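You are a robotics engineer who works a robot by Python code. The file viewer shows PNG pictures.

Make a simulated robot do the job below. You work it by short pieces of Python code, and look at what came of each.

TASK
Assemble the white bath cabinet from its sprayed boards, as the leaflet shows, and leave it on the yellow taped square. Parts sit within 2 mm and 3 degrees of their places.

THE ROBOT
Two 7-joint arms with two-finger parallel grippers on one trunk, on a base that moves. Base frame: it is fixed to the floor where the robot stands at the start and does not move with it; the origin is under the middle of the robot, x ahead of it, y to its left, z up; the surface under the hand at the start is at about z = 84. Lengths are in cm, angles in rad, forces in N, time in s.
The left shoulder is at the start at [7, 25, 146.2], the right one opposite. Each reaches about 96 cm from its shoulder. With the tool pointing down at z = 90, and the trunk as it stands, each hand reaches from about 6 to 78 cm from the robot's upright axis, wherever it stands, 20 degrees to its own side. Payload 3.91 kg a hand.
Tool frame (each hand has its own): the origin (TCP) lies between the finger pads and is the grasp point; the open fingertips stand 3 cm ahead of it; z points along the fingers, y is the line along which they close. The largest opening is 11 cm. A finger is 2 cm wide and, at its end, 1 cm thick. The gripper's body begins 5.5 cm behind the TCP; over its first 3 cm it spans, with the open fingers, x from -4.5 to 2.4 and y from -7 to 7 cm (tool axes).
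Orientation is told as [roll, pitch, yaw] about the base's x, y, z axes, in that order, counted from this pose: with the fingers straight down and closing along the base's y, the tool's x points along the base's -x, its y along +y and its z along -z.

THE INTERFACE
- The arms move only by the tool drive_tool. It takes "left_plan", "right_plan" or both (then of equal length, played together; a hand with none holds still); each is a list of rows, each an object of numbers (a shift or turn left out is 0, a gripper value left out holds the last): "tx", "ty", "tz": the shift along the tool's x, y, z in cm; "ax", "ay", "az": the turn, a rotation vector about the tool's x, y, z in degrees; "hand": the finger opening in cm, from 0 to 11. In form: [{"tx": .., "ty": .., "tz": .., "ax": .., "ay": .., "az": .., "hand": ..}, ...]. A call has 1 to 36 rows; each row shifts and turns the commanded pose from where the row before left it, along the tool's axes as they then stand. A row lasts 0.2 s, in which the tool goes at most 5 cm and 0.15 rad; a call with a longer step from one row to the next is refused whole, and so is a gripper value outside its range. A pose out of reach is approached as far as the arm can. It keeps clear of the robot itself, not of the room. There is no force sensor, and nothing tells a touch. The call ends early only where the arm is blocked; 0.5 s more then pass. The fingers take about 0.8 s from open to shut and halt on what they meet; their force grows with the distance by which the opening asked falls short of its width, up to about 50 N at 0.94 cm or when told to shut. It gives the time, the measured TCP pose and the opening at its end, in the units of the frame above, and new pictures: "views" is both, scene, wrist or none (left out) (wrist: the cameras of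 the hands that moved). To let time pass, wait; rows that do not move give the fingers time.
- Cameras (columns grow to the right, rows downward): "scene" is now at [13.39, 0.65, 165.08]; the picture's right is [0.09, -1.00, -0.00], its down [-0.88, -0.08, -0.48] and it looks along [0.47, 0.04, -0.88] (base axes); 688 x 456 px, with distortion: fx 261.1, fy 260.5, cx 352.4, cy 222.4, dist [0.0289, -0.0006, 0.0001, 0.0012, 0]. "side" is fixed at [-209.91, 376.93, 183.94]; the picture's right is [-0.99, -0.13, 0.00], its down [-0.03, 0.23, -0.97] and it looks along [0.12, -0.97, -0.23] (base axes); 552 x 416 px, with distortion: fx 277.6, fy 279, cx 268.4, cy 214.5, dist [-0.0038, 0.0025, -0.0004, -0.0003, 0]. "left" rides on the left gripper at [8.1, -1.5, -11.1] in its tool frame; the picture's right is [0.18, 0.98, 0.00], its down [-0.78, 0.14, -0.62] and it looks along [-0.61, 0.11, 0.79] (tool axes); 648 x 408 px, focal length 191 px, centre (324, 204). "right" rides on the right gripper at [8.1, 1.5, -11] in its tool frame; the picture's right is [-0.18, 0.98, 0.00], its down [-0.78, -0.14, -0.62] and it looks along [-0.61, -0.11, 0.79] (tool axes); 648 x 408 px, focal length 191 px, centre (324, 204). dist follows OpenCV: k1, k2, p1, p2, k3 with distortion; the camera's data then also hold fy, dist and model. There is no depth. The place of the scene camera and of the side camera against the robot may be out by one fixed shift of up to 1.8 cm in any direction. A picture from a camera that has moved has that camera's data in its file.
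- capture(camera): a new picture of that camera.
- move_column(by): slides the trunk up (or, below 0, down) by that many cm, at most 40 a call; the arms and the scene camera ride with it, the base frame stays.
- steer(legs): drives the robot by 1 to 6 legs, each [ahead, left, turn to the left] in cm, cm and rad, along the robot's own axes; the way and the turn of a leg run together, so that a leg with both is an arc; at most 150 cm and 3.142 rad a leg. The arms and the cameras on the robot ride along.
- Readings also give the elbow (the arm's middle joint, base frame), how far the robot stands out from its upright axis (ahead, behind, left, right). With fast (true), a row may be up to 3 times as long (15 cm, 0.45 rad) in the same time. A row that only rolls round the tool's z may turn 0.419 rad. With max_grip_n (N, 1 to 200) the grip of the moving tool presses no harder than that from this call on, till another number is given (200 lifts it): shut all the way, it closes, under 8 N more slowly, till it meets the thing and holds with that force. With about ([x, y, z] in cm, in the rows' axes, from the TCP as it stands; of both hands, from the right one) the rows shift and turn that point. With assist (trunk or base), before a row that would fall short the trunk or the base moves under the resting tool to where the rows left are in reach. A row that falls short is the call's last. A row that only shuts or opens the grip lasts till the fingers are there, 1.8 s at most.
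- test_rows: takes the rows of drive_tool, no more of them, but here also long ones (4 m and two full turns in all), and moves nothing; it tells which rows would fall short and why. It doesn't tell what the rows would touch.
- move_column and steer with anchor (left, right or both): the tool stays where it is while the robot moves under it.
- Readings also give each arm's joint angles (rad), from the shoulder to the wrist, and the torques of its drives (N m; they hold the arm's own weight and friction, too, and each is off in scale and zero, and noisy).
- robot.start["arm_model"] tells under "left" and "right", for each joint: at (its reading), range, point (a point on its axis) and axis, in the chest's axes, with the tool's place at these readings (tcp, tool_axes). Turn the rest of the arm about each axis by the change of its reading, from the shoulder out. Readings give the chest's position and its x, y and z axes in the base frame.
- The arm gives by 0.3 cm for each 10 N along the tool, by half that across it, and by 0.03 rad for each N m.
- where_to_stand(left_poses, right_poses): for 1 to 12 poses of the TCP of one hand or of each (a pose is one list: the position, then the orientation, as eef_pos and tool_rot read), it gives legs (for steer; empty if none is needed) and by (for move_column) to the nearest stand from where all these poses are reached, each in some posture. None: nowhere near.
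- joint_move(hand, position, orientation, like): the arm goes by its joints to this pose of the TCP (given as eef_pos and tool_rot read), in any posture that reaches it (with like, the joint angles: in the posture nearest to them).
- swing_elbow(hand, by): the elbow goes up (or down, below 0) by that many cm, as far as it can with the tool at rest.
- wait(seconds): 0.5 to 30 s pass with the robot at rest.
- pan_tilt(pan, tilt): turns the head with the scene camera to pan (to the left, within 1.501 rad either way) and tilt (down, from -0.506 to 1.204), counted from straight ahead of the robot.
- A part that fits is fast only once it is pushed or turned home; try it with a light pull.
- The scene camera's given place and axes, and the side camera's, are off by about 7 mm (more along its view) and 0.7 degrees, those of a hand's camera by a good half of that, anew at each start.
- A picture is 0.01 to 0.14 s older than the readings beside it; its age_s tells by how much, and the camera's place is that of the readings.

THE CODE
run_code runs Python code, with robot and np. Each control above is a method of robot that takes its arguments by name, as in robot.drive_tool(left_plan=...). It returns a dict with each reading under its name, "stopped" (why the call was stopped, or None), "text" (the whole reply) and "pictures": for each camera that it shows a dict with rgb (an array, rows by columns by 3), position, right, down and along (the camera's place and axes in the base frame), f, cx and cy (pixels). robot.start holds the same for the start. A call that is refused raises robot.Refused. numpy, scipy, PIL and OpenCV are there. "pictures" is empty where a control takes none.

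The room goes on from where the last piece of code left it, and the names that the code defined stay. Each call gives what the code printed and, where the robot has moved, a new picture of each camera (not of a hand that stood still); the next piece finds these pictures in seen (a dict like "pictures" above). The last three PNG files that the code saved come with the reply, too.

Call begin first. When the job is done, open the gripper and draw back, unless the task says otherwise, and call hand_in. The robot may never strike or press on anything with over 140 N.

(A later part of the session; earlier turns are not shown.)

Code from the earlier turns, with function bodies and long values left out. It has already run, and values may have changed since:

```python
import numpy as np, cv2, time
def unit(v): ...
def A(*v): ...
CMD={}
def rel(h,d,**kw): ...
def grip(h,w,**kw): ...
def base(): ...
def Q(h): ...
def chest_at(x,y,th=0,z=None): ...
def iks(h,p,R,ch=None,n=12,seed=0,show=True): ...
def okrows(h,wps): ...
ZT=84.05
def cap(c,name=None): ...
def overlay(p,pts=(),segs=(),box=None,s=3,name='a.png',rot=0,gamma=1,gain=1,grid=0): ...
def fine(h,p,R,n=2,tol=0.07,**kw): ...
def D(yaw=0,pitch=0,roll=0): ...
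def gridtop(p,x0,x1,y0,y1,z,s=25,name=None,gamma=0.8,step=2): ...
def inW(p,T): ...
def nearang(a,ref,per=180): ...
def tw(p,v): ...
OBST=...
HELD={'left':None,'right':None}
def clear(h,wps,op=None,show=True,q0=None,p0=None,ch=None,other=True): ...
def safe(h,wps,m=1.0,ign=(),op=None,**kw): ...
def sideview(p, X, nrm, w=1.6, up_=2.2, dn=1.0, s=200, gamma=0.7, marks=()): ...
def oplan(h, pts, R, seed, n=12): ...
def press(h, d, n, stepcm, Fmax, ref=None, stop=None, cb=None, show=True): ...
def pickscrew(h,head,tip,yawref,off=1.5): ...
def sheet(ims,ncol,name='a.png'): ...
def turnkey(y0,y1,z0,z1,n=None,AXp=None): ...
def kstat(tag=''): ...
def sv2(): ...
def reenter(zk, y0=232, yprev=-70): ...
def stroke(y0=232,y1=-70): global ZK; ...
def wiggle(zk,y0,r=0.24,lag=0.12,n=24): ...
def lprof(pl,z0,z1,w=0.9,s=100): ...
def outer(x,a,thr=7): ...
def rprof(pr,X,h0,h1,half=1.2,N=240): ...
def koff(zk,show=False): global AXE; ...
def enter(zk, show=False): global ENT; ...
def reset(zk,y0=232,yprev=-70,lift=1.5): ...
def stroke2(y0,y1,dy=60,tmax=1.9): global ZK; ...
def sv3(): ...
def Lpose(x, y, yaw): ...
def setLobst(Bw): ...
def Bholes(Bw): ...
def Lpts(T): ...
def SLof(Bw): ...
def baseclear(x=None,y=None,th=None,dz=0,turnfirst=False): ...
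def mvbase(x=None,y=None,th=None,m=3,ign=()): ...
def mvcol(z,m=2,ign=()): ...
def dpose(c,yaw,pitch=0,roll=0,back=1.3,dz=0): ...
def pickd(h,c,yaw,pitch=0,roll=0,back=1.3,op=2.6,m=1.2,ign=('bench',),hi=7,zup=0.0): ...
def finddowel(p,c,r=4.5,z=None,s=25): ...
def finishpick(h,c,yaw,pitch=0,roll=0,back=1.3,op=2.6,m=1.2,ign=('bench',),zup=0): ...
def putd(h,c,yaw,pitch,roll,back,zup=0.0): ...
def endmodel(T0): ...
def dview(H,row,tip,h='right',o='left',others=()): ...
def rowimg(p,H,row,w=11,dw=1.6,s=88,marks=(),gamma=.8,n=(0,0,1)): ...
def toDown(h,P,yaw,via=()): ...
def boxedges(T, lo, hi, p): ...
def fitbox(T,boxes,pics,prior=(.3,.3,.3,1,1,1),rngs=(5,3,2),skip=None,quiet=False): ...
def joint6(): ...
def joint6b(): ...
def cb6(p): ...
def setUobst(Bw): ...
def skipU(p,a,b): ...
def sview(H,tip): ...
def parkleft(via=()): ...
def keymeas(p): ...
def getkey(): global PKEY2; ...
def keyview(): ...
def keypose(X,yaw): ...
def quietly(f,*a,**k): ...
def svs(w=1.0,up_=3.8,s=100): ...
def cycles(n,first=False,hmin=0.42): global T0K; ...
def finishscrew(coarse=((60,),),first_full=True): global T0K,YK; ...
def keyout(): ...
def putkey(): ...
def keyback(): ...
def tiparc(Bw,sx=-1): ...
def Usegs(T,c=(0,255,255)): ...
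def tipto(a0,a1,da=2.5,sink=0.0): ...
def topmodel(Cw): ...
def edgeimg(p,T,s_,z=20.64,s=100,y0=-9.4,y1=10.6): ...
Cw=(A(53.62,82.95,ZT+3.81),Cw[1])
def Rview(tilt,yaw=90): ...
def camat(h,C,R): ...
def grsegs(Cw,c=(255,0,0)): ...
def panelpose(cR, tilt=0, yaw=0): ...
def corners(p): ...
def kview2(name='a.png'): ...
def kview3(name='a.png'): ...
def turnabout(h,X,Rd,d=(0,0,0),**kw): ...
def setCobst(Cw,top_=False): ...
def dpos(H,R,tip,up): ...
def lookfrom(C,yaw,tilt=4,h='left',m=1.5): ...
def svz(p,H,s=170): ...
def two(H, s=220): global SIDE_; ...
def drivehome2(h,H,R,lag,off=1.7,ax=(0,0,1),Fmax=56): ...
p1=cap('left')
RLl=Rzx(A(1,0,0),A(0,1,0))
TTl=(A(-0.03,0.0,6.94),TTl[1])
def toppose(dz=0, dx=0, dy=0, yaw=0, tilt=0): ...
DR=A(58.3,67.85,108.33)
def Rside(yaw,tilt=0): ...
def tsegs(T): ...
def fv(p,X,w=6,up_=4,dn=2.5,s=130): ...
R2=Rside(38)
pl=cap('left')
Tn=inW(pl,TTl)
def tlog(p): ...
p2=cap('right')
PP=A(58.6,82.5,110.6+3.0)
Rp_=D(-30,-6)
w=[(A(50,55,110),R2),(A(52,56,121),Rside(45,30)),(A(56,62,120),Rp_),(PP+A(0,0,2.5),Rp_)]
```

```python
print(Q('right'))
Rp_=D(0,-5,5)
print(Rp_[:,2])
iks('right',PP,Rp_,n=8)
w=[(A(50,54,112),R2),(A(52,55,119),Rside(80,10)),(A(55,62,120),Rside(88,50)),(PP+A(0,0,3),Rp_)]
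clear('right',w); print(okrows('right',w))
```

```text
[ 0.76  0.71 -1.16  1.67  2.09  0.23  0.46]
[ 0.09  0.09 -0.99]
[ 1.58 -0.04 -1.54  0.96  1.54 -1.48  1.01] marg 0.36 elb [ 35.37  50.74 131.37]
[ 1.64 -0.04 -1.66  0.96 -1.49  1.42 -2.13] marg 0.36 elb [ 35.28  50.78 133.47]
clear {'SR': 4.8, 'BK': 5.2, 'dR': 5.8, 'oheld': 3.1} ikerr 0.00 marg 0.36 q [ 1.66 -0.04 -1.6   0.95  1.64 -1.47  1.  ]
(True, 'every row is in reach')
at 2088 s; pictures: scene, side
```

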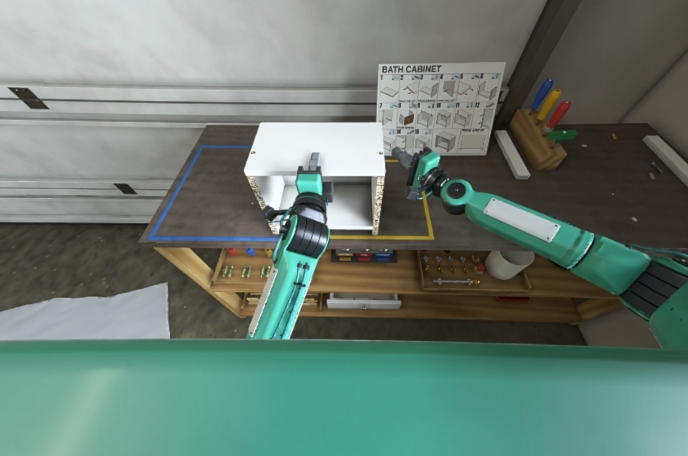

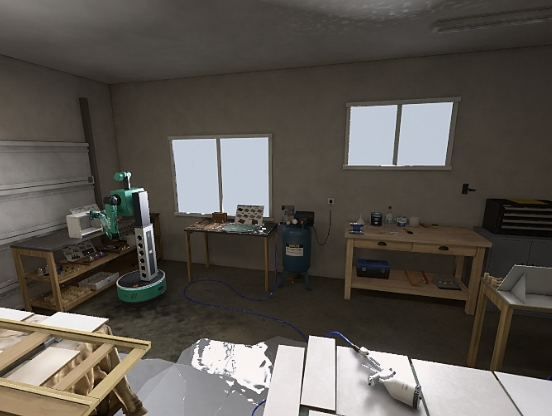

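```python
safe('right',w,m=2,step=3,astep=8)
fine('right',PP+A(-0.3,0,0.5),Rp_,step=1,n=1)
log=press('right',(0,0,-1),10,0.25,26,cb=lambda p:tlog(cap('left')))
print(tw(cap('right'),(0,0,3)))
```

```text
right pos [ 58.84  82.57 116.68] err [0.24 0.07 0.08] aerr [ 0.14 -0.06  0.01] open 0.01 q [ 1.67 -0.03 -1.6   0.98  1.64 -1.47  1.02] elb [ 36.  50. 135.]
right fine [ 58.33  82.54 114.16] e [0.03 0.04 0.06] [ 0.08 -0.04 -0.02]
  R [ 58.33  67.76 108.82] L [ 58.39  98.16 108.87] front z 108.65
  R [ 58.33  67.76 108.82] L [ 58.39  98.16 108.87] front z 108.65
  R [ 58.33  67.76 108.81] L [ 58.39  98.16 108.85] front z 108.65
  R [ 58.33  67.76 108.78] L [ 58.39  98.16 108.82] front z 108.62
  R [ 58.33  67.75 108.63] L [ 58.38  98.15 108.69] front z 108.54
  R [ 58.37  67.73 108.78] L [ 58.41  98.13 108.84] front z 108.72
  R [ 58.31  67.73 108.64] L [ 58.37  98.13 108.7 ] front z 108.61
  R [ 58.35  67.7  108.65] L [ 58.44  98.1  108.7 ] front z 108.64
  R [ 58.43  67.73 108.59] L [ 58.51  98.13 108.64] front z 108.61
press (travel,lag,N) [(0.4, -0.15, 0), (0.61, -0.11, 2), (0.63, 0.12, 6), (0.69, 0.31, 6), (0.74, 0.51, 11), (0.75, 0.75, 16), (0.91, 0.84, 20), (0.96, 1.04, 25), (0.95, 1.3, 30)]
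[ 58.66  82.75 110.23]
at 2101 s; pictures: scene, right, side
```

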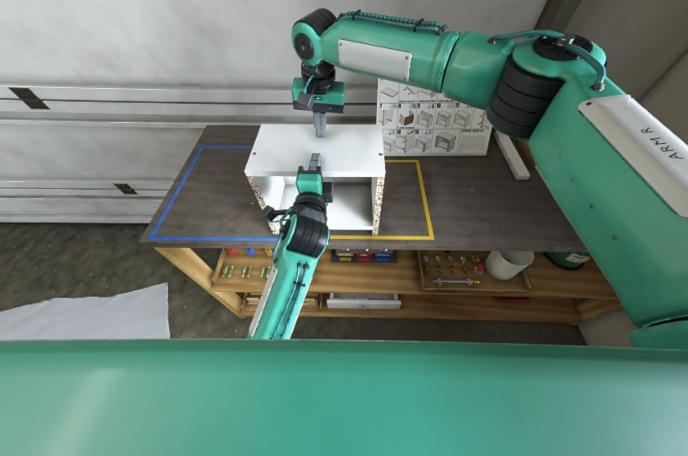

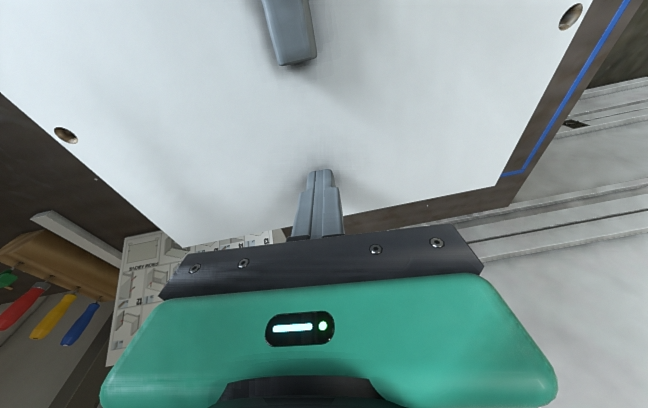

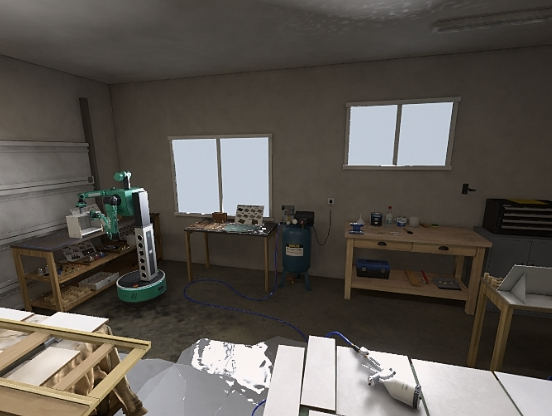

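```python
lag0=log[-1][1]
rel('right',(0,0,0.7),step=0.3,quiet=True)
grip('left',4.0); HELD['left']=None
rel('left',(-9,0,0),step=1.5,quiet=True)
log=press('right',(0,0,-1),10,0.25,40)
print(tw(cap('right'),(0,0,3)))
pl=cap('left'); overlay(pl,box=(200,0,460,260),s=4,name='a.png',rot=90)
```

```text
left opening 4.0
press (travel,lag,N) [(0.0, 0.25, 5), (0.01, 0.49, 9), (0.1, 0.65, 12), (0.14, 0.86, 16), (0.22, 1.03, 20), (0.22, 1.28, 25), (0.19, 1.56, 30), (0.19, 1.81, 33), (0.19, 2.06, 38), (0.19, 2.31, 42)]
[ 58.54  82.81 110.05]
at 2111 s; pictures: scene, left, side, a.png
```

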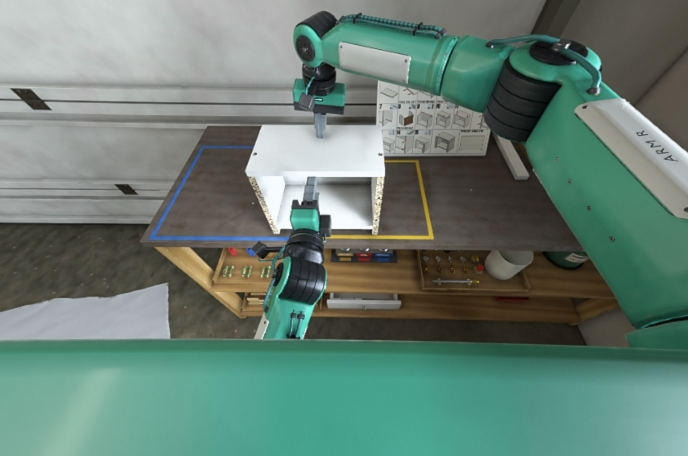

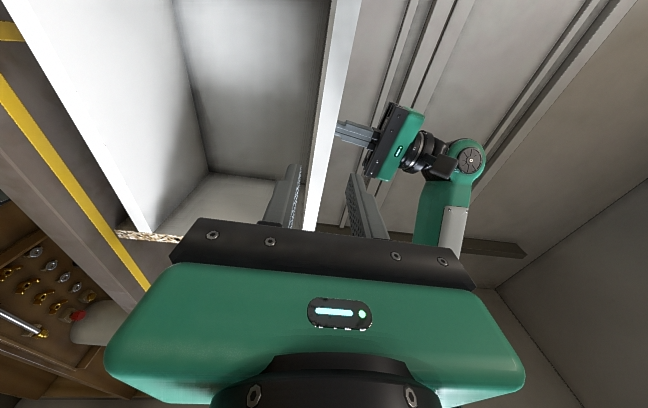

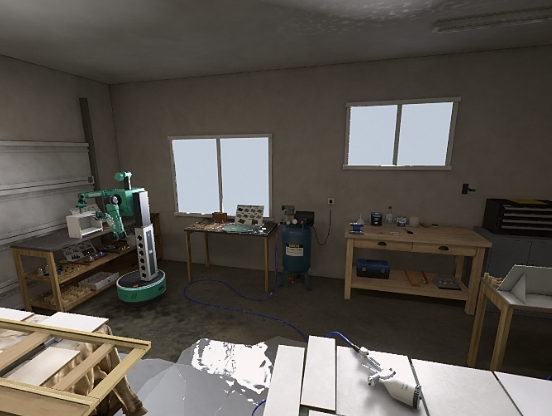

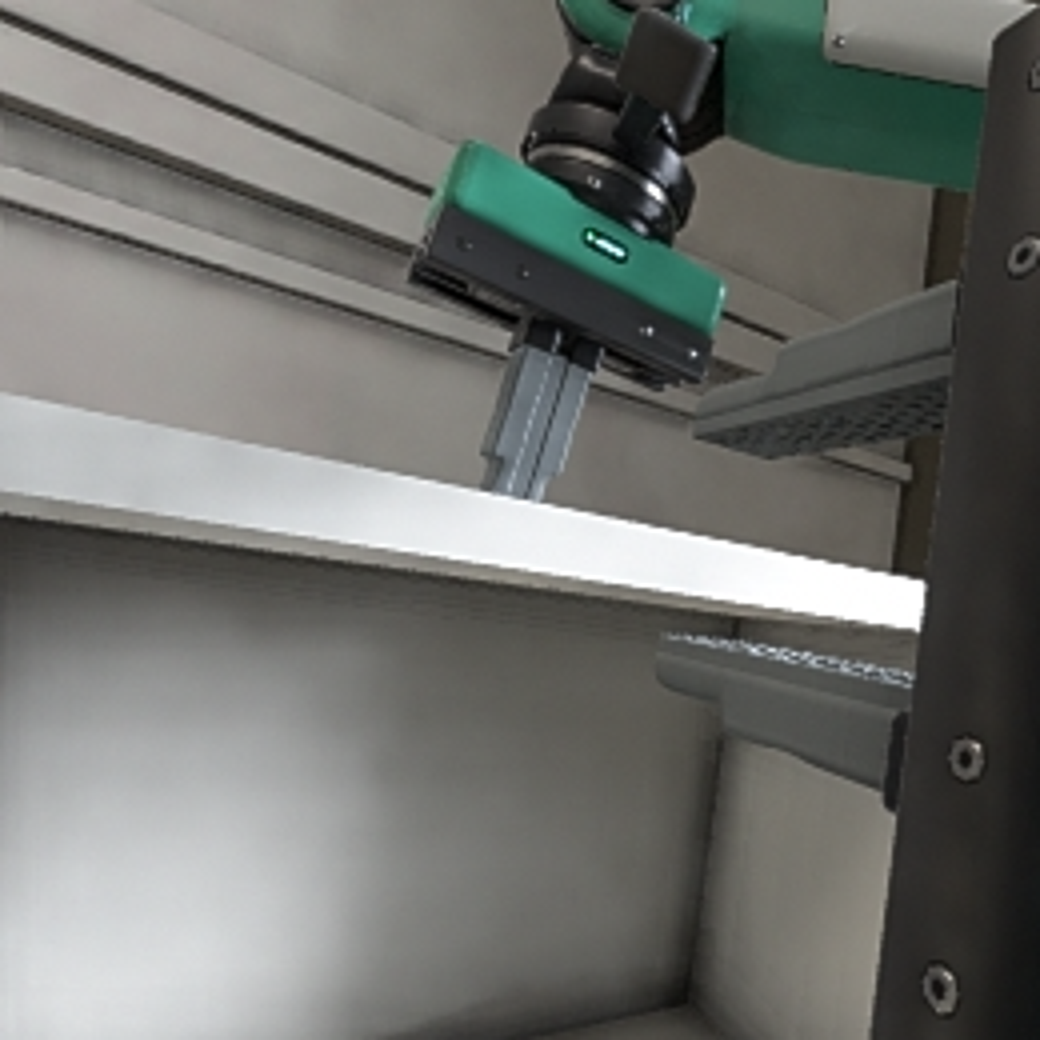

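```python
rel('right',(0,0,2.2),step=0.6,quiet=True); rel('right',(0,0,4),step=2,quiet=True)
setCobst(Cw,True); OBST.pop('dL',None); OBST.pop('dR',None)
R1=Rside(84); P1=camat('right',A(52,46,108.4),R1)
w=[(A(55,62,120),Rside(88,50)),(A(58,55,115),Rside(85,10)),(P1,R1)]; clear('right',w); safe('right',w,m=2,step=3,quiet=True)
w=[(A(37.5,93,109.5),RLl)]; clear('left',w); safe('left',w,m=2,step=3,quiet=True)
pr=cap('right'); pl=cap('left')
sheet([sideview(pr,A(54.3,67.05,108.33),A(0,1,0),w=10,up_=2.5,dn=2,s=90),sideview(pl,A(45.3,96,108.33),A(1,0,0),w=6,up_=2.5,dn=2,s=120)],1,'a.png')
```

```text
clear {'BK': 5.6, 'TOP': 3.4} ikerr 0.00 marg 0.30 q [ 0.9   0.56 -0.89  1.04  2.56 -1.15 -0.07]
clear {'SL': 5.8, 'TOP': 4.2} ikerr 0.00 marg 0.12 q [-0.24  0.24 -0.27  2.4  -0.54 -0.65 -0.96]
at 2119 s; pictures: scene, right, left, side, a.png
```

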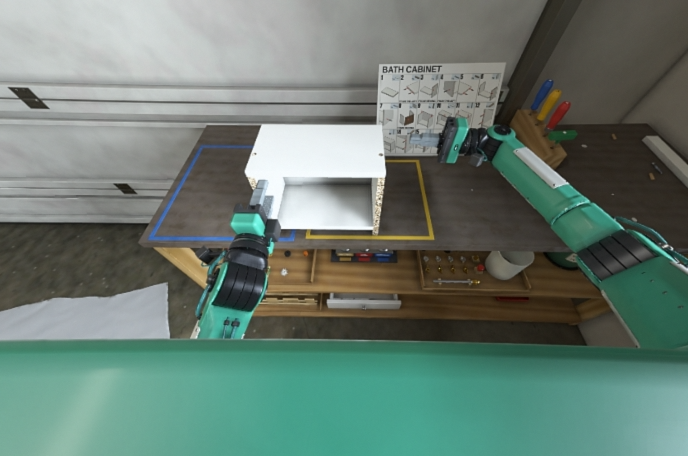

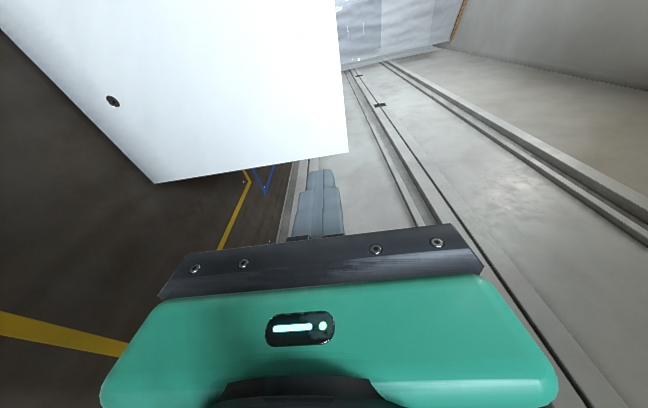

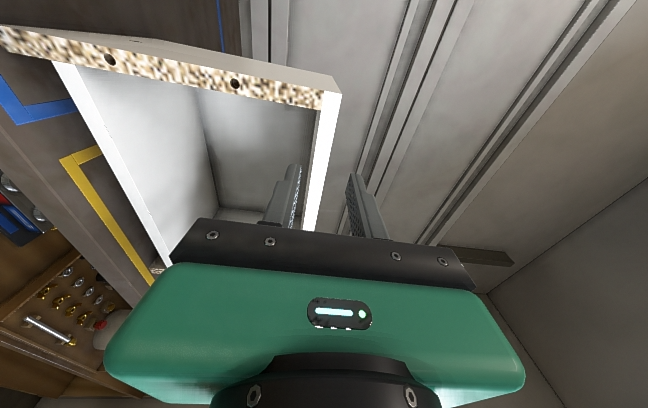

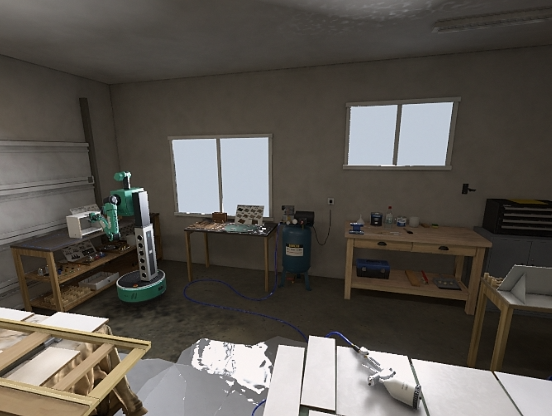

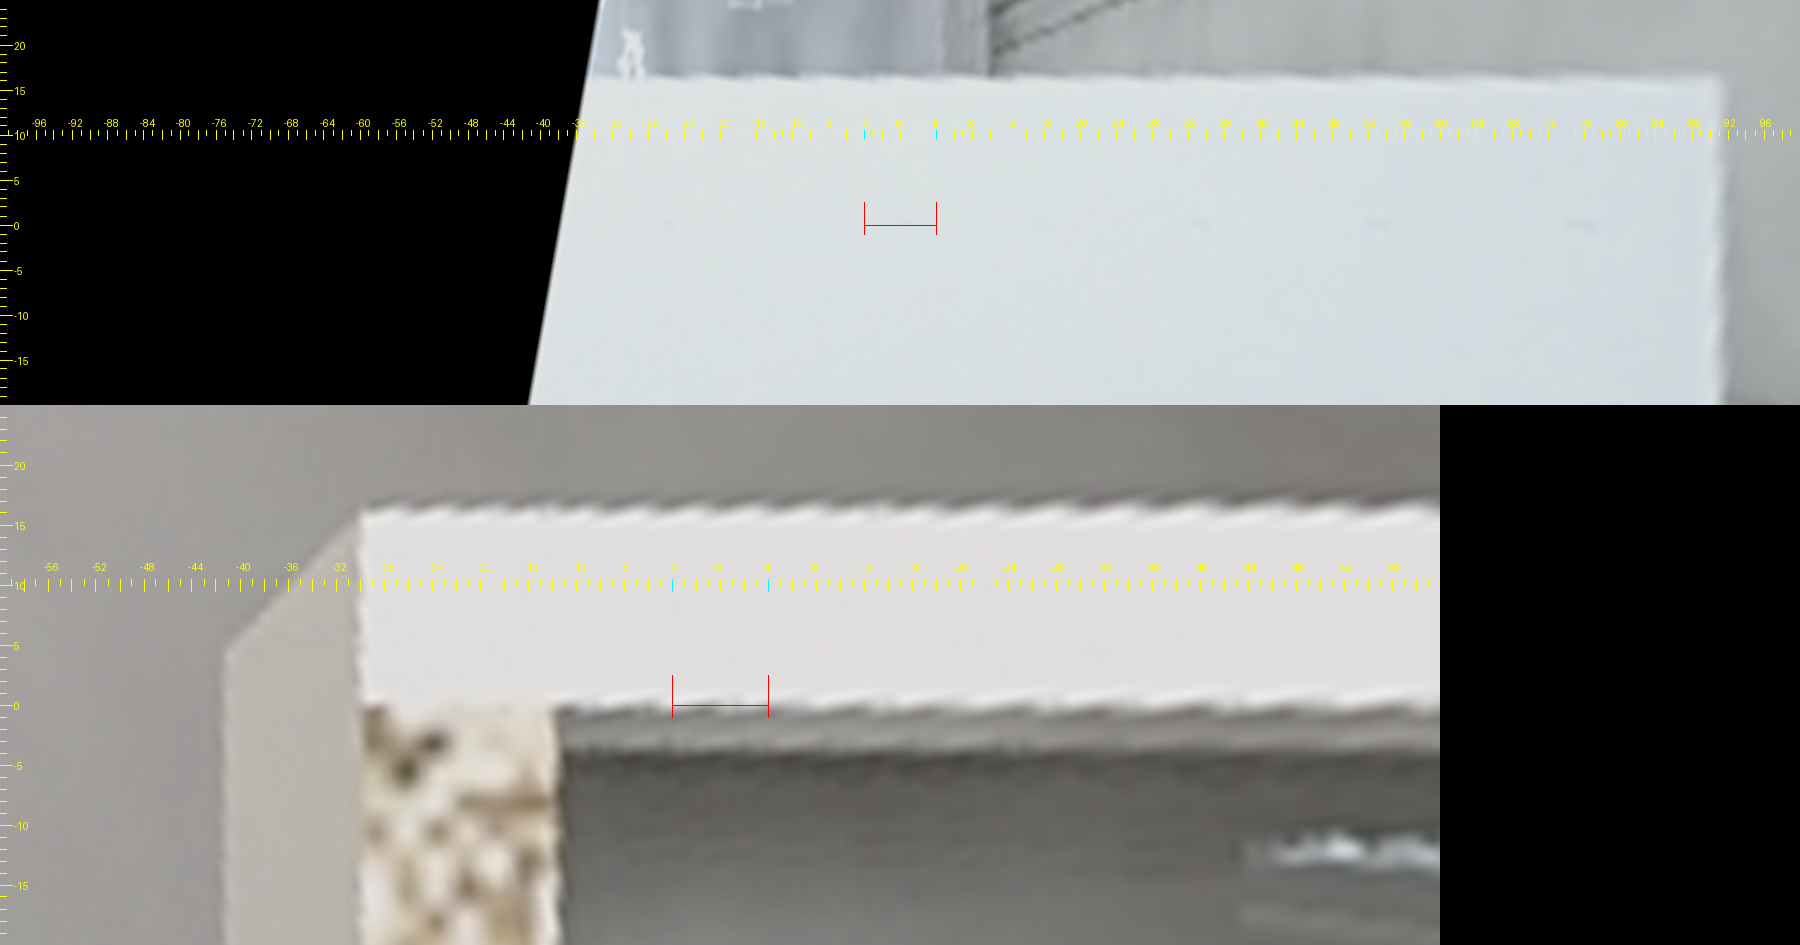

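```python
b=base()
Ppk=A(b[0]+43,b[1]+24,127); Rpk=Rview(30,-72)
w=oplan('left',[A(34,94,118),Ppk],Rpk,A(1.16,1.3,-0.99,2.3,-1.08,0.7,-0.51),n=12); clear('left',w); print(okrows('left',w))
for c,yaw in [((45.7,-33),52.6),((75.2,-31),180),((75.2,-31),-180)]:
    for bx,by,th,cz in [(3,40,0,128),(8,36,20,125)]:
        print(c,yaw,(bx,by,th,cz)); iks('right',A(*c,87),D(yaw),ch=chest_at(bx,by,th,cz),n=6)
```

```text
clear {'SL': 5.8, 'TOP': 4.7} ikerr 0.00 marg 0.13 q [ 0.53  1.33 -0.24  2.3  -1.08  0.98 -0.49]
(True, 'every row is in reach')
(45.7, -33) 52.6 (3, 40, 0, 128)
[ 0.43  1.45 -0.9   1.3   1.59 -1.1  -1.12] marg 0.91 elb [ 13.77 -24.48 122.76]
[ 0.28  1.43 -0.71  1.3  -1.59  1.13  2.02] marg 0.88 elb [ 13.33 -24.39 121.87]
[ 0.69  1.47 -1.21  1.3  -1.51  1.06  2.02] marg 0.94 elb [ 14.36 -24.55 123.9 ]
(45.7, -33) 52.6 (8, 36, 20, 125)
[ 0.9   2.02 -1.88  1.61  1.97 -0.68 -1.23] marg 0.54 elb [ 23.62 -24.04 134.37]
[-0.84  0.69  1.11  1.61 -2.11  1.64  1.84] marg 0.31 elb [ 12.02 -17.61 104.45]
[ 0.23  1.98 -1.56  1.61 -0.59  0.44  1.55] marg 0.59 elb [ 32.85 -21.42 138.78]
[-0.63  2.06 -1.17  1.61 -2.49 -0.45 -2.55] marg 0.37 elb [ 45.51 -15.36 138.59]
(75.2, -31) 180 (3, 40, 0, 128)
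no ik
(75.2, -31) 180 (8, 36, 20, 125)
[ 0.61  1.38 -0.95  0.83 -1.46  1.22 -0.27] marg 0.78 elb [ 42.15 -19.64 118.33]
[ 0.37  1.33 -0.54  0.83  1.5  -1.31  2.87] marg 0.13 elb [ 41.38 -19.47 115.8 ]
[ 1.14  0.61  1.69  0.83 -1.22 -1.44  2.  ] marg 0.57 elb [ 58.32   1.5  111.64]
(75.2, -31) -180 (3, 40, 0, 128)
no ik
(75.2, -31) -180 (8, 36, 20, 125)
[ 0.61  1.38 -0.95  0.83 -1.46  1.22 -0.27] marg 0.78 elb [ 42.15 -19.64 118.33]
[ 0.37  1.33 -0.54  0.83  1.5  -1.31  2.87] marg 0.13 elb [ 41.38 -19.47 115.8 ]
[ 1.14  0.61  1.69  0.83 -1.22 -1.44  2.  ] marg 0.57 elb [ 58.32   1.5  111.64]
at 2119 s; pictures: scene, side
```

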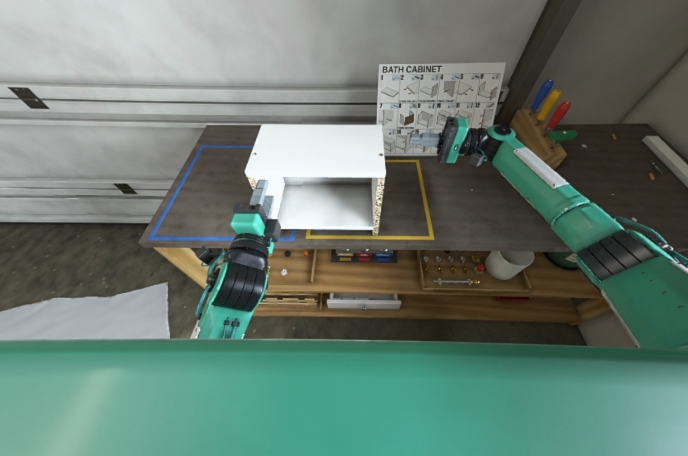

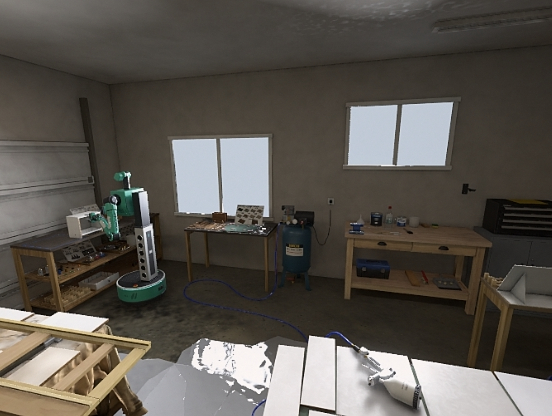

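```python
safe('left',w,m=2,step=4,quiet=True)
w=[(A(54,50,112),Rside(88,45)),(A(48,44,110),D(0))]; clear('right',w); safe('right',w,m=2,step=4,quiet=True)
mvbase(-11,42,0); mvbase(4,40,0); mvcol(128)
w=[(A(58,-12,108),D(20)),(A(54,-27,104),D(30))]; clear('right',w); safe('right',w,m=2,step=4,hand=None) if False else safe('right',w,m=2,step=4)
grip('right',6)
p=cap('right','fr0'); gridtop(p,40,82,-46,-20,ZT+0.4,s=30,name='a.png')
```

```text
clear {} ikerr 0.00 marg 0.40 q [ 1.43  0.89 -1.44  1.75  1.49 -1.61  0.85]
baseW [-11.34  42.95   0.19]
baseW [ 4.19 40.2   0.42]
chest z 127.9
clear {} ikerr 0.00 marg 0.40 q [ 1.35  1.47 -1.45  1.45  1.56 -1.47 -0.54]
right pos [ 53.96 -27.19 103.89] err [-0.04 -0.19 -0.11] aerr [ 0.01 -0.13 -0.13] open 0.01 q [ 1.27  1.49 -1.38  1.46  1.56 -1.46 -0.54] elb [ 17. -24. 127.]
right opening 5.98
at 2138 s; pictures: scene, right, left, side, a.png
```

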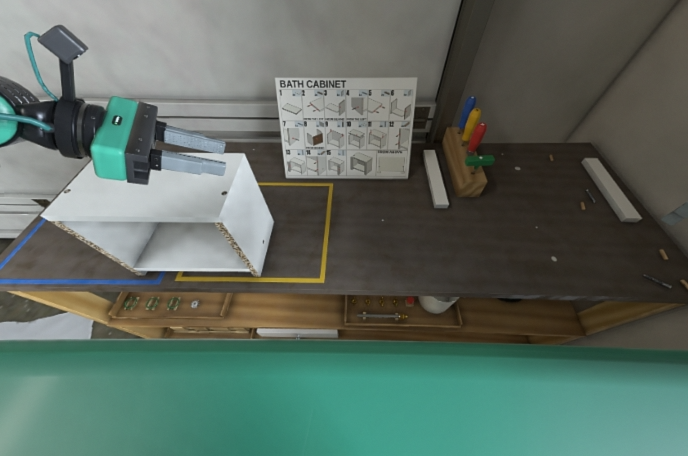

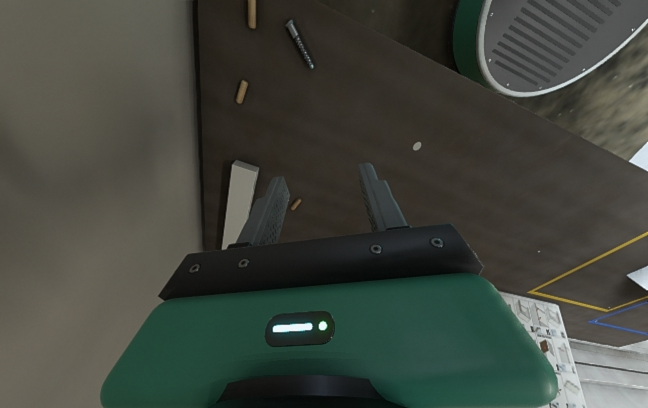

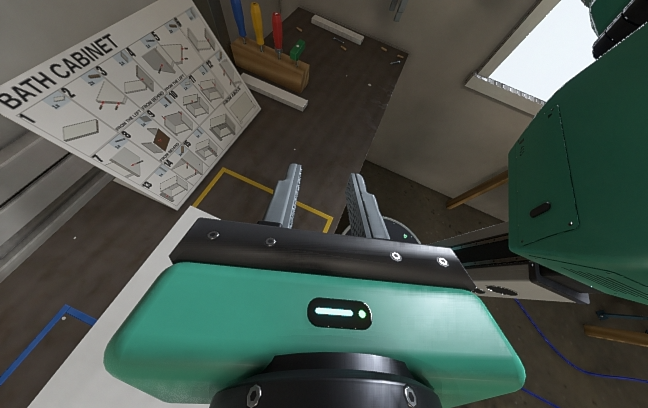

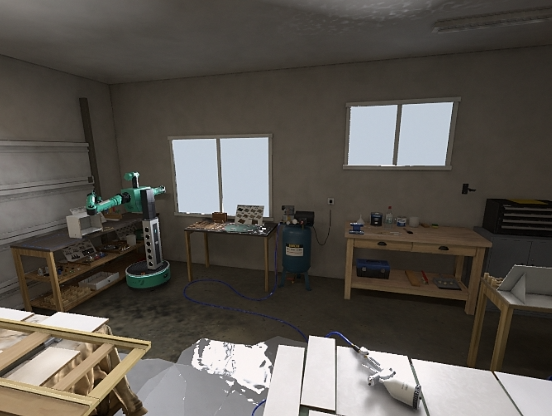

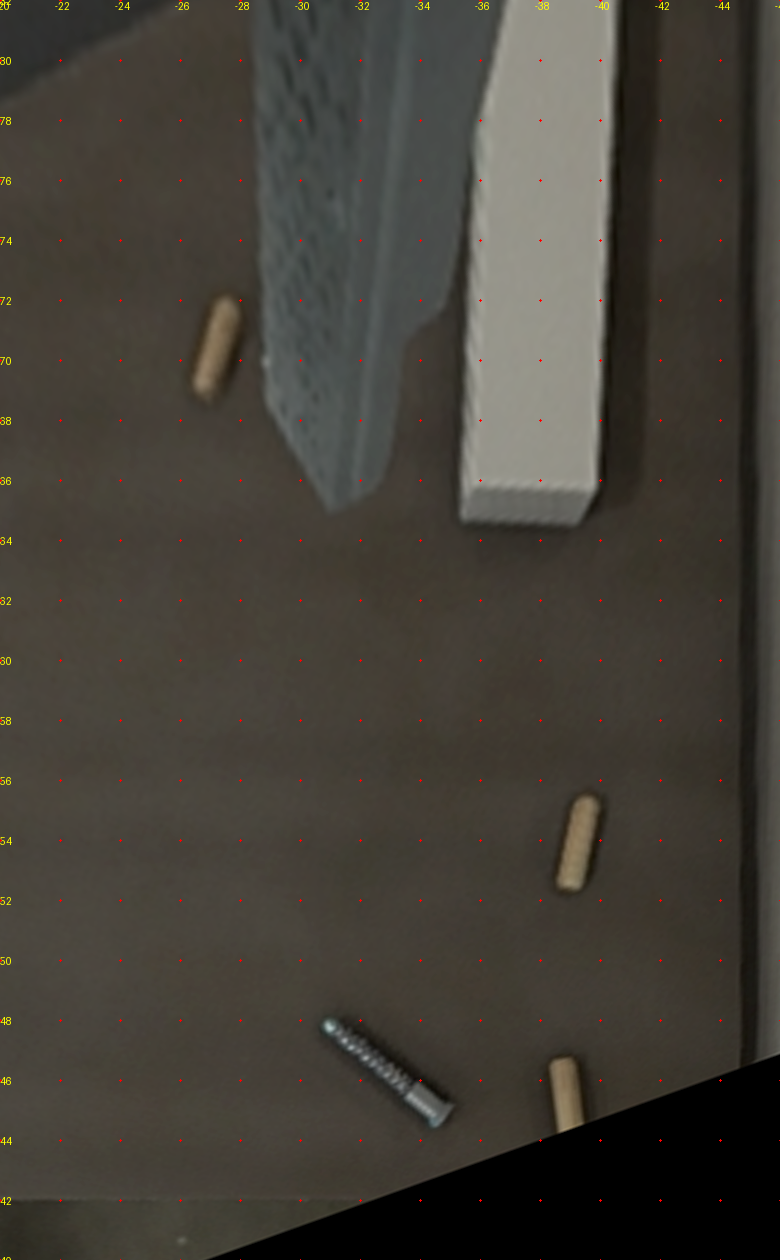

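```python
def hoverscrew(head,tip,yawref,dz=6,h='right',m=1.5):
    head=np.array(head,float); d=unit(np.array(tip,float)-head); yaw=nearang(np.degrees(np.arctan2(d[1],d[0])),yawref,360); R=D(yaw)
    P=A(*(head+1.5*d),ZT+2.98); w=[(P+A(0,0,dz+4),R),(P+A(0,0,dz),R)]; clear(h,w+[(P,R)],op=4); safe(h,w,m=m,step=3,quiet=True)
    p=cap(h); c=(head+np.array(tip))/2; x0,y0=int(c[0])-4,int(c[1])-4
    gridtop(p,x0,x0+9,y0,y0+9,ZT+0.4,s=100,name='a.png',step=1); return p
p=hoverscrew((44.8,-34.8),(47.95,-30.8),50)
```

```text
clear {'bench': -0.0, 'wall': 3.1} ikerr 0.00 marg 0.58 q [ 1.03  1.5  -1.61  1.3   1.7  -1.01 -1.13]
at 2140 s; pictures: scene, right, side, a.png
```

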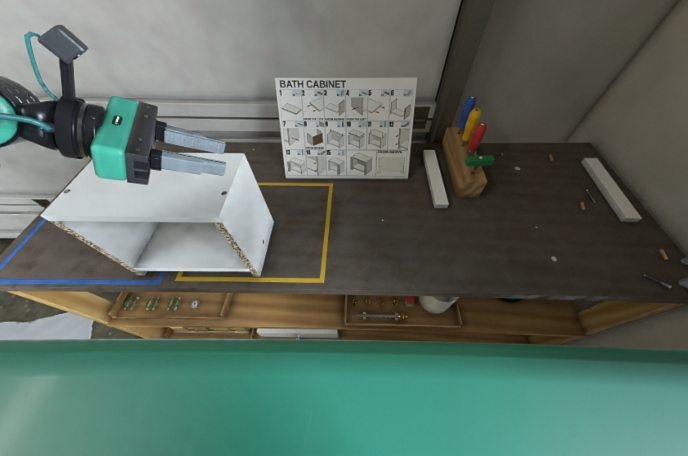

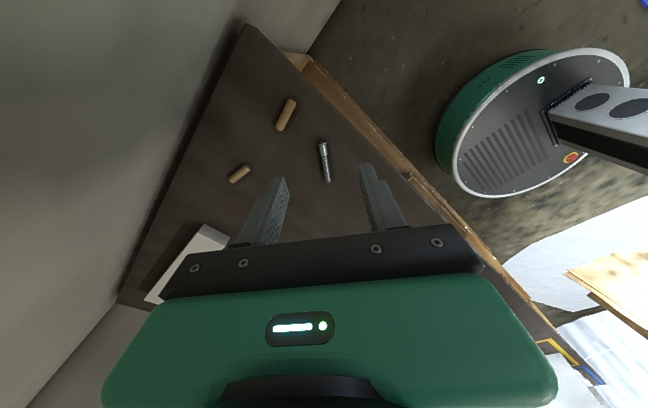

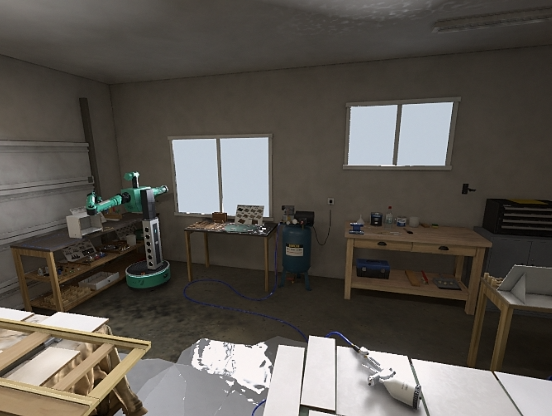

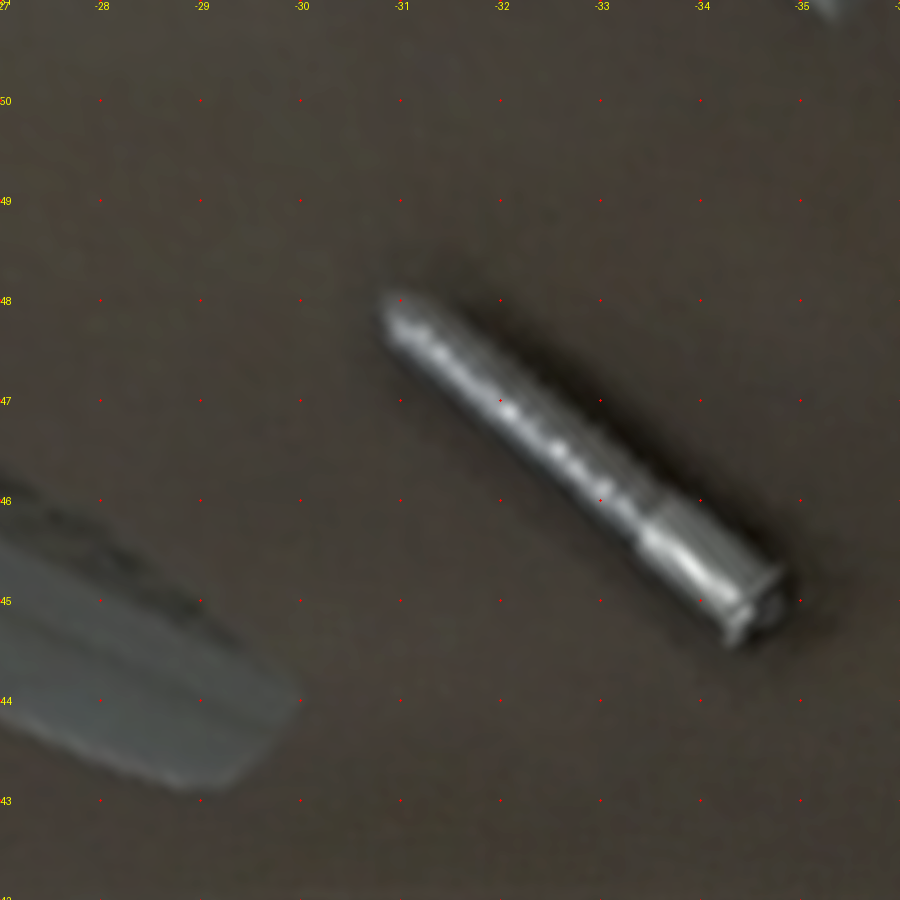

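```python
pickscrew('right',(44.88,-34.62),(47.98,-30.83),50)
```

```text
right fine [ 45.86 -33.39  87.98] e [0.03 0.07 0.05] [-0.13  0.09 -0.33]
at [-0.03  0.09 -0.03]
right opening 0.55
held 0.55
at 2145 s; pictures: scene, right, side, a.png
```

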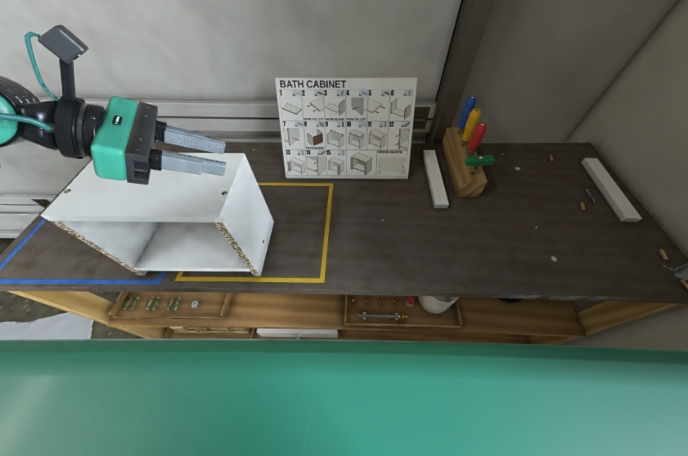

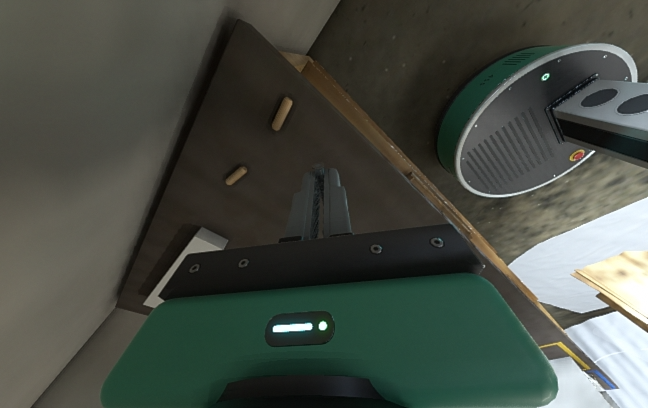

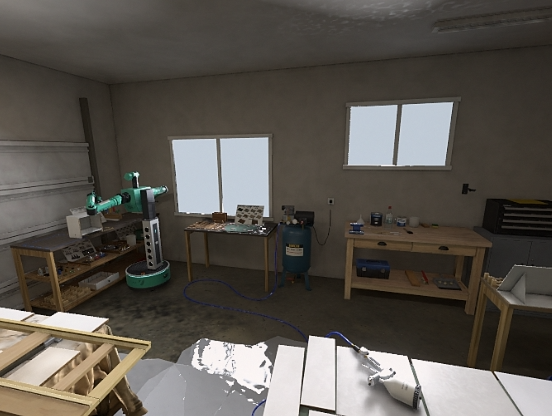

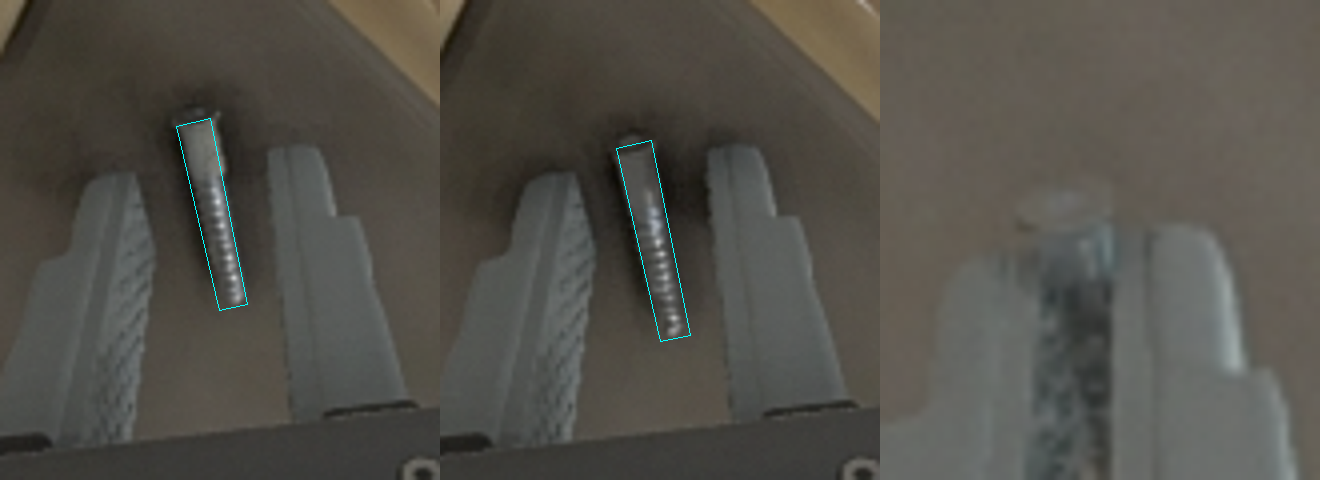

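```python
safe('right',[(A(48,-28,100),CMD['right'][1]),(A(56,0,114),D(20))],m=2,step=4,quiet=True)
mvcol(133)
ZF=109.95
SHL=A(51.3,98.2,ZF); SHR=A(51.3,67.85,ZF)
RsL=Rview(0,4); TIPS=A(-3.45,0,2.59)
for bx,by,cz in [(-10,108,133),(-14,112,133),(-14,104,133)]:
    print(bx,by,cz); iks('right',dpos(SHL,RsL,TIPS,0),RsL,ch=chest_at(bx,by,0,cz),n=8)
print(Q('right'))
```

```text
chest z 132.98
-10 108 133
[ 0.67  0.6  -1.17  2.14 -0.63 -1.24 -1.79] marg 0.38 elb [ 18.71  61.93 106.91]
[ 0.34  0.4  -0.78  2.14  2.48  1.01  1.01] marg 0.38 elb [10.73 68.71 98.3 ]
[-0.05 -0.37 -0.18  2.14 -0.19 -0.56  2.93] marg 0.03 elb [-2.86 97.87 95.87]
-14 112 133
[ 0.76  0.7  -1.2   2.07 -0.56 -1.15 -1.68] marg 0.44 elb [ 15.5   62.6  110.76]
[ 0.46  0.55 -0.83  2.07  2.56  0.98  1.16] marg 0.30 elb [  9.82  67.41 102.51]
[ 0.06 -0.37 -0.03  2.07  0.02 -0.59  2.75] marg 0.03 elb [ -2.6  101.59  96.03]
-14 104 133
[ 0.76  0.49 -1.21  1.99 -0.6  -1.24 -1.78] marg 0.52 elb [ 18.44  61.94 107.36]
[ 0.39  0.26 -0.76  1.99  2.46  0.97  0.96] marg 0.40 elb [ 9.23 70.22 97.56]
[ 1.4   1.23 -1.23  1.94  1.58 -1.76  0.35]
at 2149 s; pictures: scene, right, left, side
```

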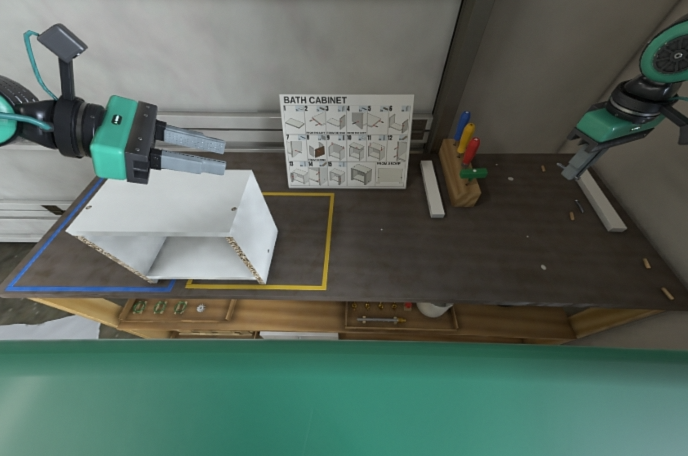

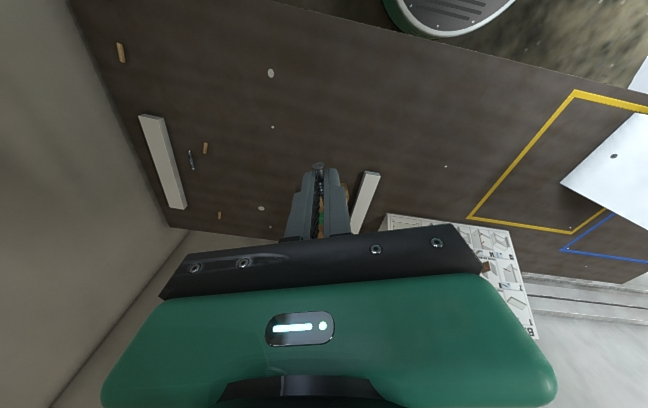

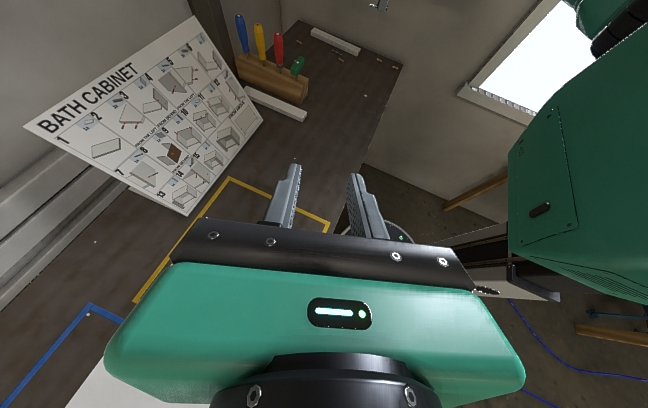

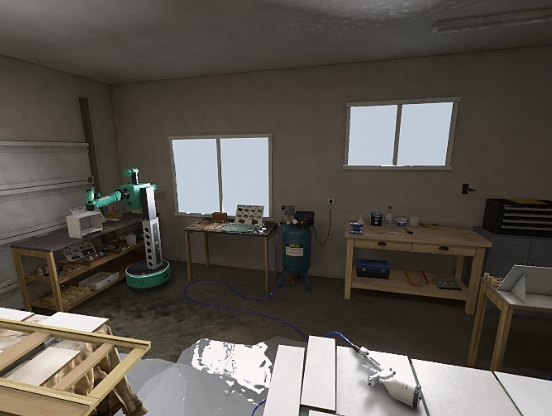

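```python
mvbase(-14,50,0); mvbase(-14,104,0)
P1=dpos(SHL,RsL,TIPS,5)
w=oplan('right',[A(38,80,121),P1+A(-4,-3,2)],RsL,A(0.39,0.26,-0.76,1.99,2.46,0.97,0.96),n=14)+[(P1,RsL)]
clear('right',w); print(okrows('right',w+[(dpos(SHL,RsL,TIPS,-1.9),RsL)]))
```

```text
baseW [-13.8   49.99   1.  ]
baseW [-14.   104.94   0.08]
clear {'SL': 5.8, 'TOP': 4.1} ikerr 0.00 marg 0.03 q [ 0.2  -0.16 -0.36  2.06  2.67  0.77  0.27]
(True, 'every row is in reach')
at 2155 s; pictures: scene, right, left, side
```

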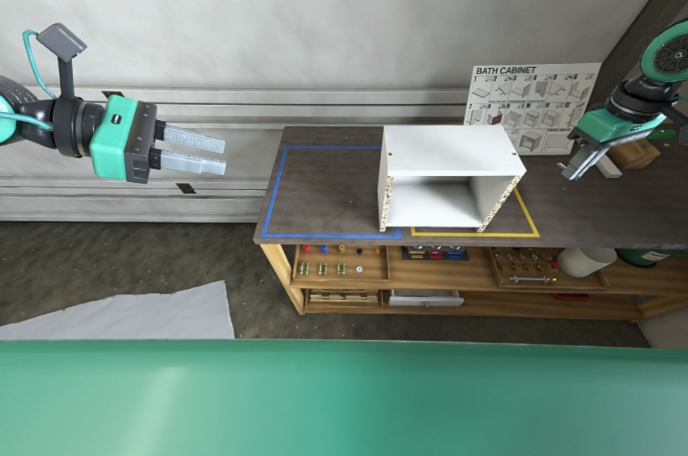

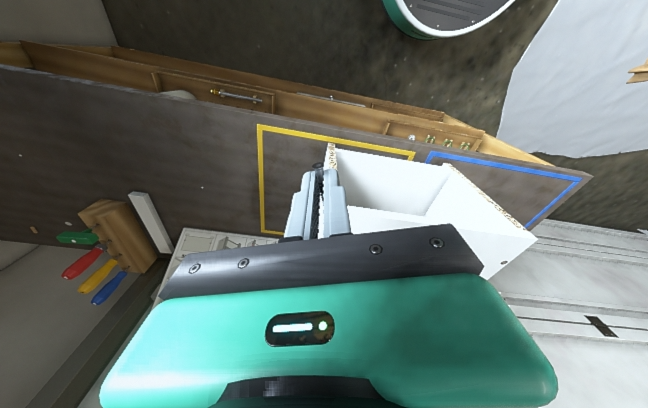

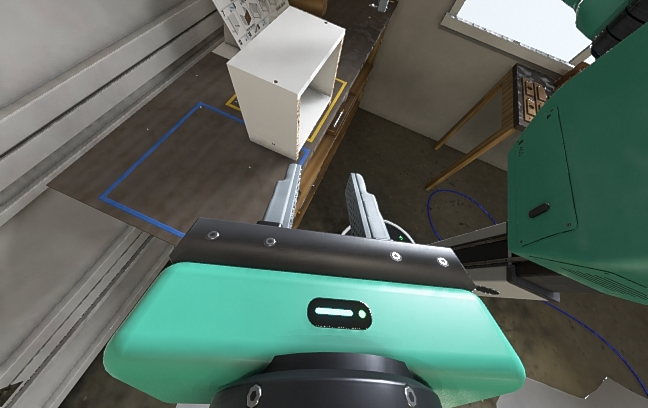

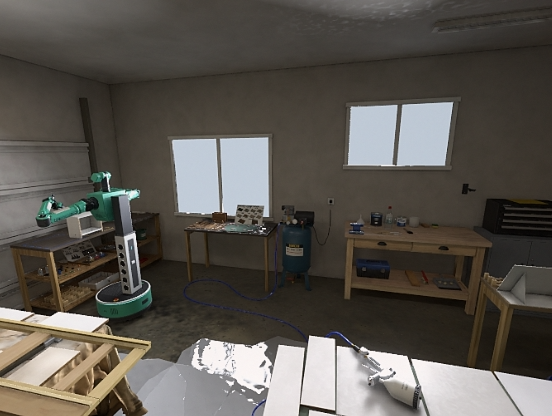

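```python
safe('right',w,m=2,step=3,astep=8)
safe('right',[(dpos(SHL,RsL,TIPS,1.0),RsL)],m=1.0,step=1.5,quiet=True)
fine('right',dpos(SHL,RsL,TIPS,0.6),RsL,step=0.5)
V1=(camat('left',A(42,113.5,118),Rview(14,-72)),Rview(14,-72))
V2=(camat('left',A(61,114.5,118),Rview(14,-95)),Rview(14,-95))
w=[(V1[0]+A(0,6,6),V1[1]),V1]; clear('left',w); safe('left',w,m=1.5,step=3,quiet=True); p1=cap('left')
clear('left',[V2]); safe('left',[V2],m=1.5,step=3,quiet=True); p2=cap('left')
def svs2(p,H,s=130,up_=5.8,w=1.6):
    n=H-p['position']; n[2]=0; n=unit(n); print('u axis',A(n[1],-n[0],0)); return sideview(p,H,n,w=w,up_=up_,dn=1.0,s=s)
print(tw(cap('right'),TIPS)); sheet([svs2(p1,SHL,160),svs2(p2,SHL,160)],2,'a.png')
```

```text
right pos [ 48.63  97.87 118.42] err [-0.09 -0.15  0.02] aerr [-0.12  0.11 -0.1 ] open 0.55 q [ 0.32  0.09 -0.56  2.08  2.6   0.93  0.61] elb [ 8. 77. 96.]
right fine [ 48.74  98.07 113.89] e [ 0.03  0.05 -0.11] [ 0.32 -0.25 -0.08]
clear {'SL': 3.3, 'TOP': 3.4, 'arm': 0.6} ikerr 0.00 marg 0.20 q [ 0.55  0.5  -0.77  1.83 -1.7   0.67 -0.68]
UNSAFE {'arm': 0.6} every row is in reach
Traceback (most recent call last):
  File "code279", line 6, in <module>
    w=[(V1[0]+A(0,6,6),V1[1]),V1]; clear('left',w); safe('left',w,m=1.5,step=3,quiet=True); p1=cap('left')
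                                                    ~~~~^^^^^^^^^^^^^^^^^^^^^^^^^^^^^^^^^^
RuntimeError: unsafe
at 2167 s; pictures: scene, right, side
```

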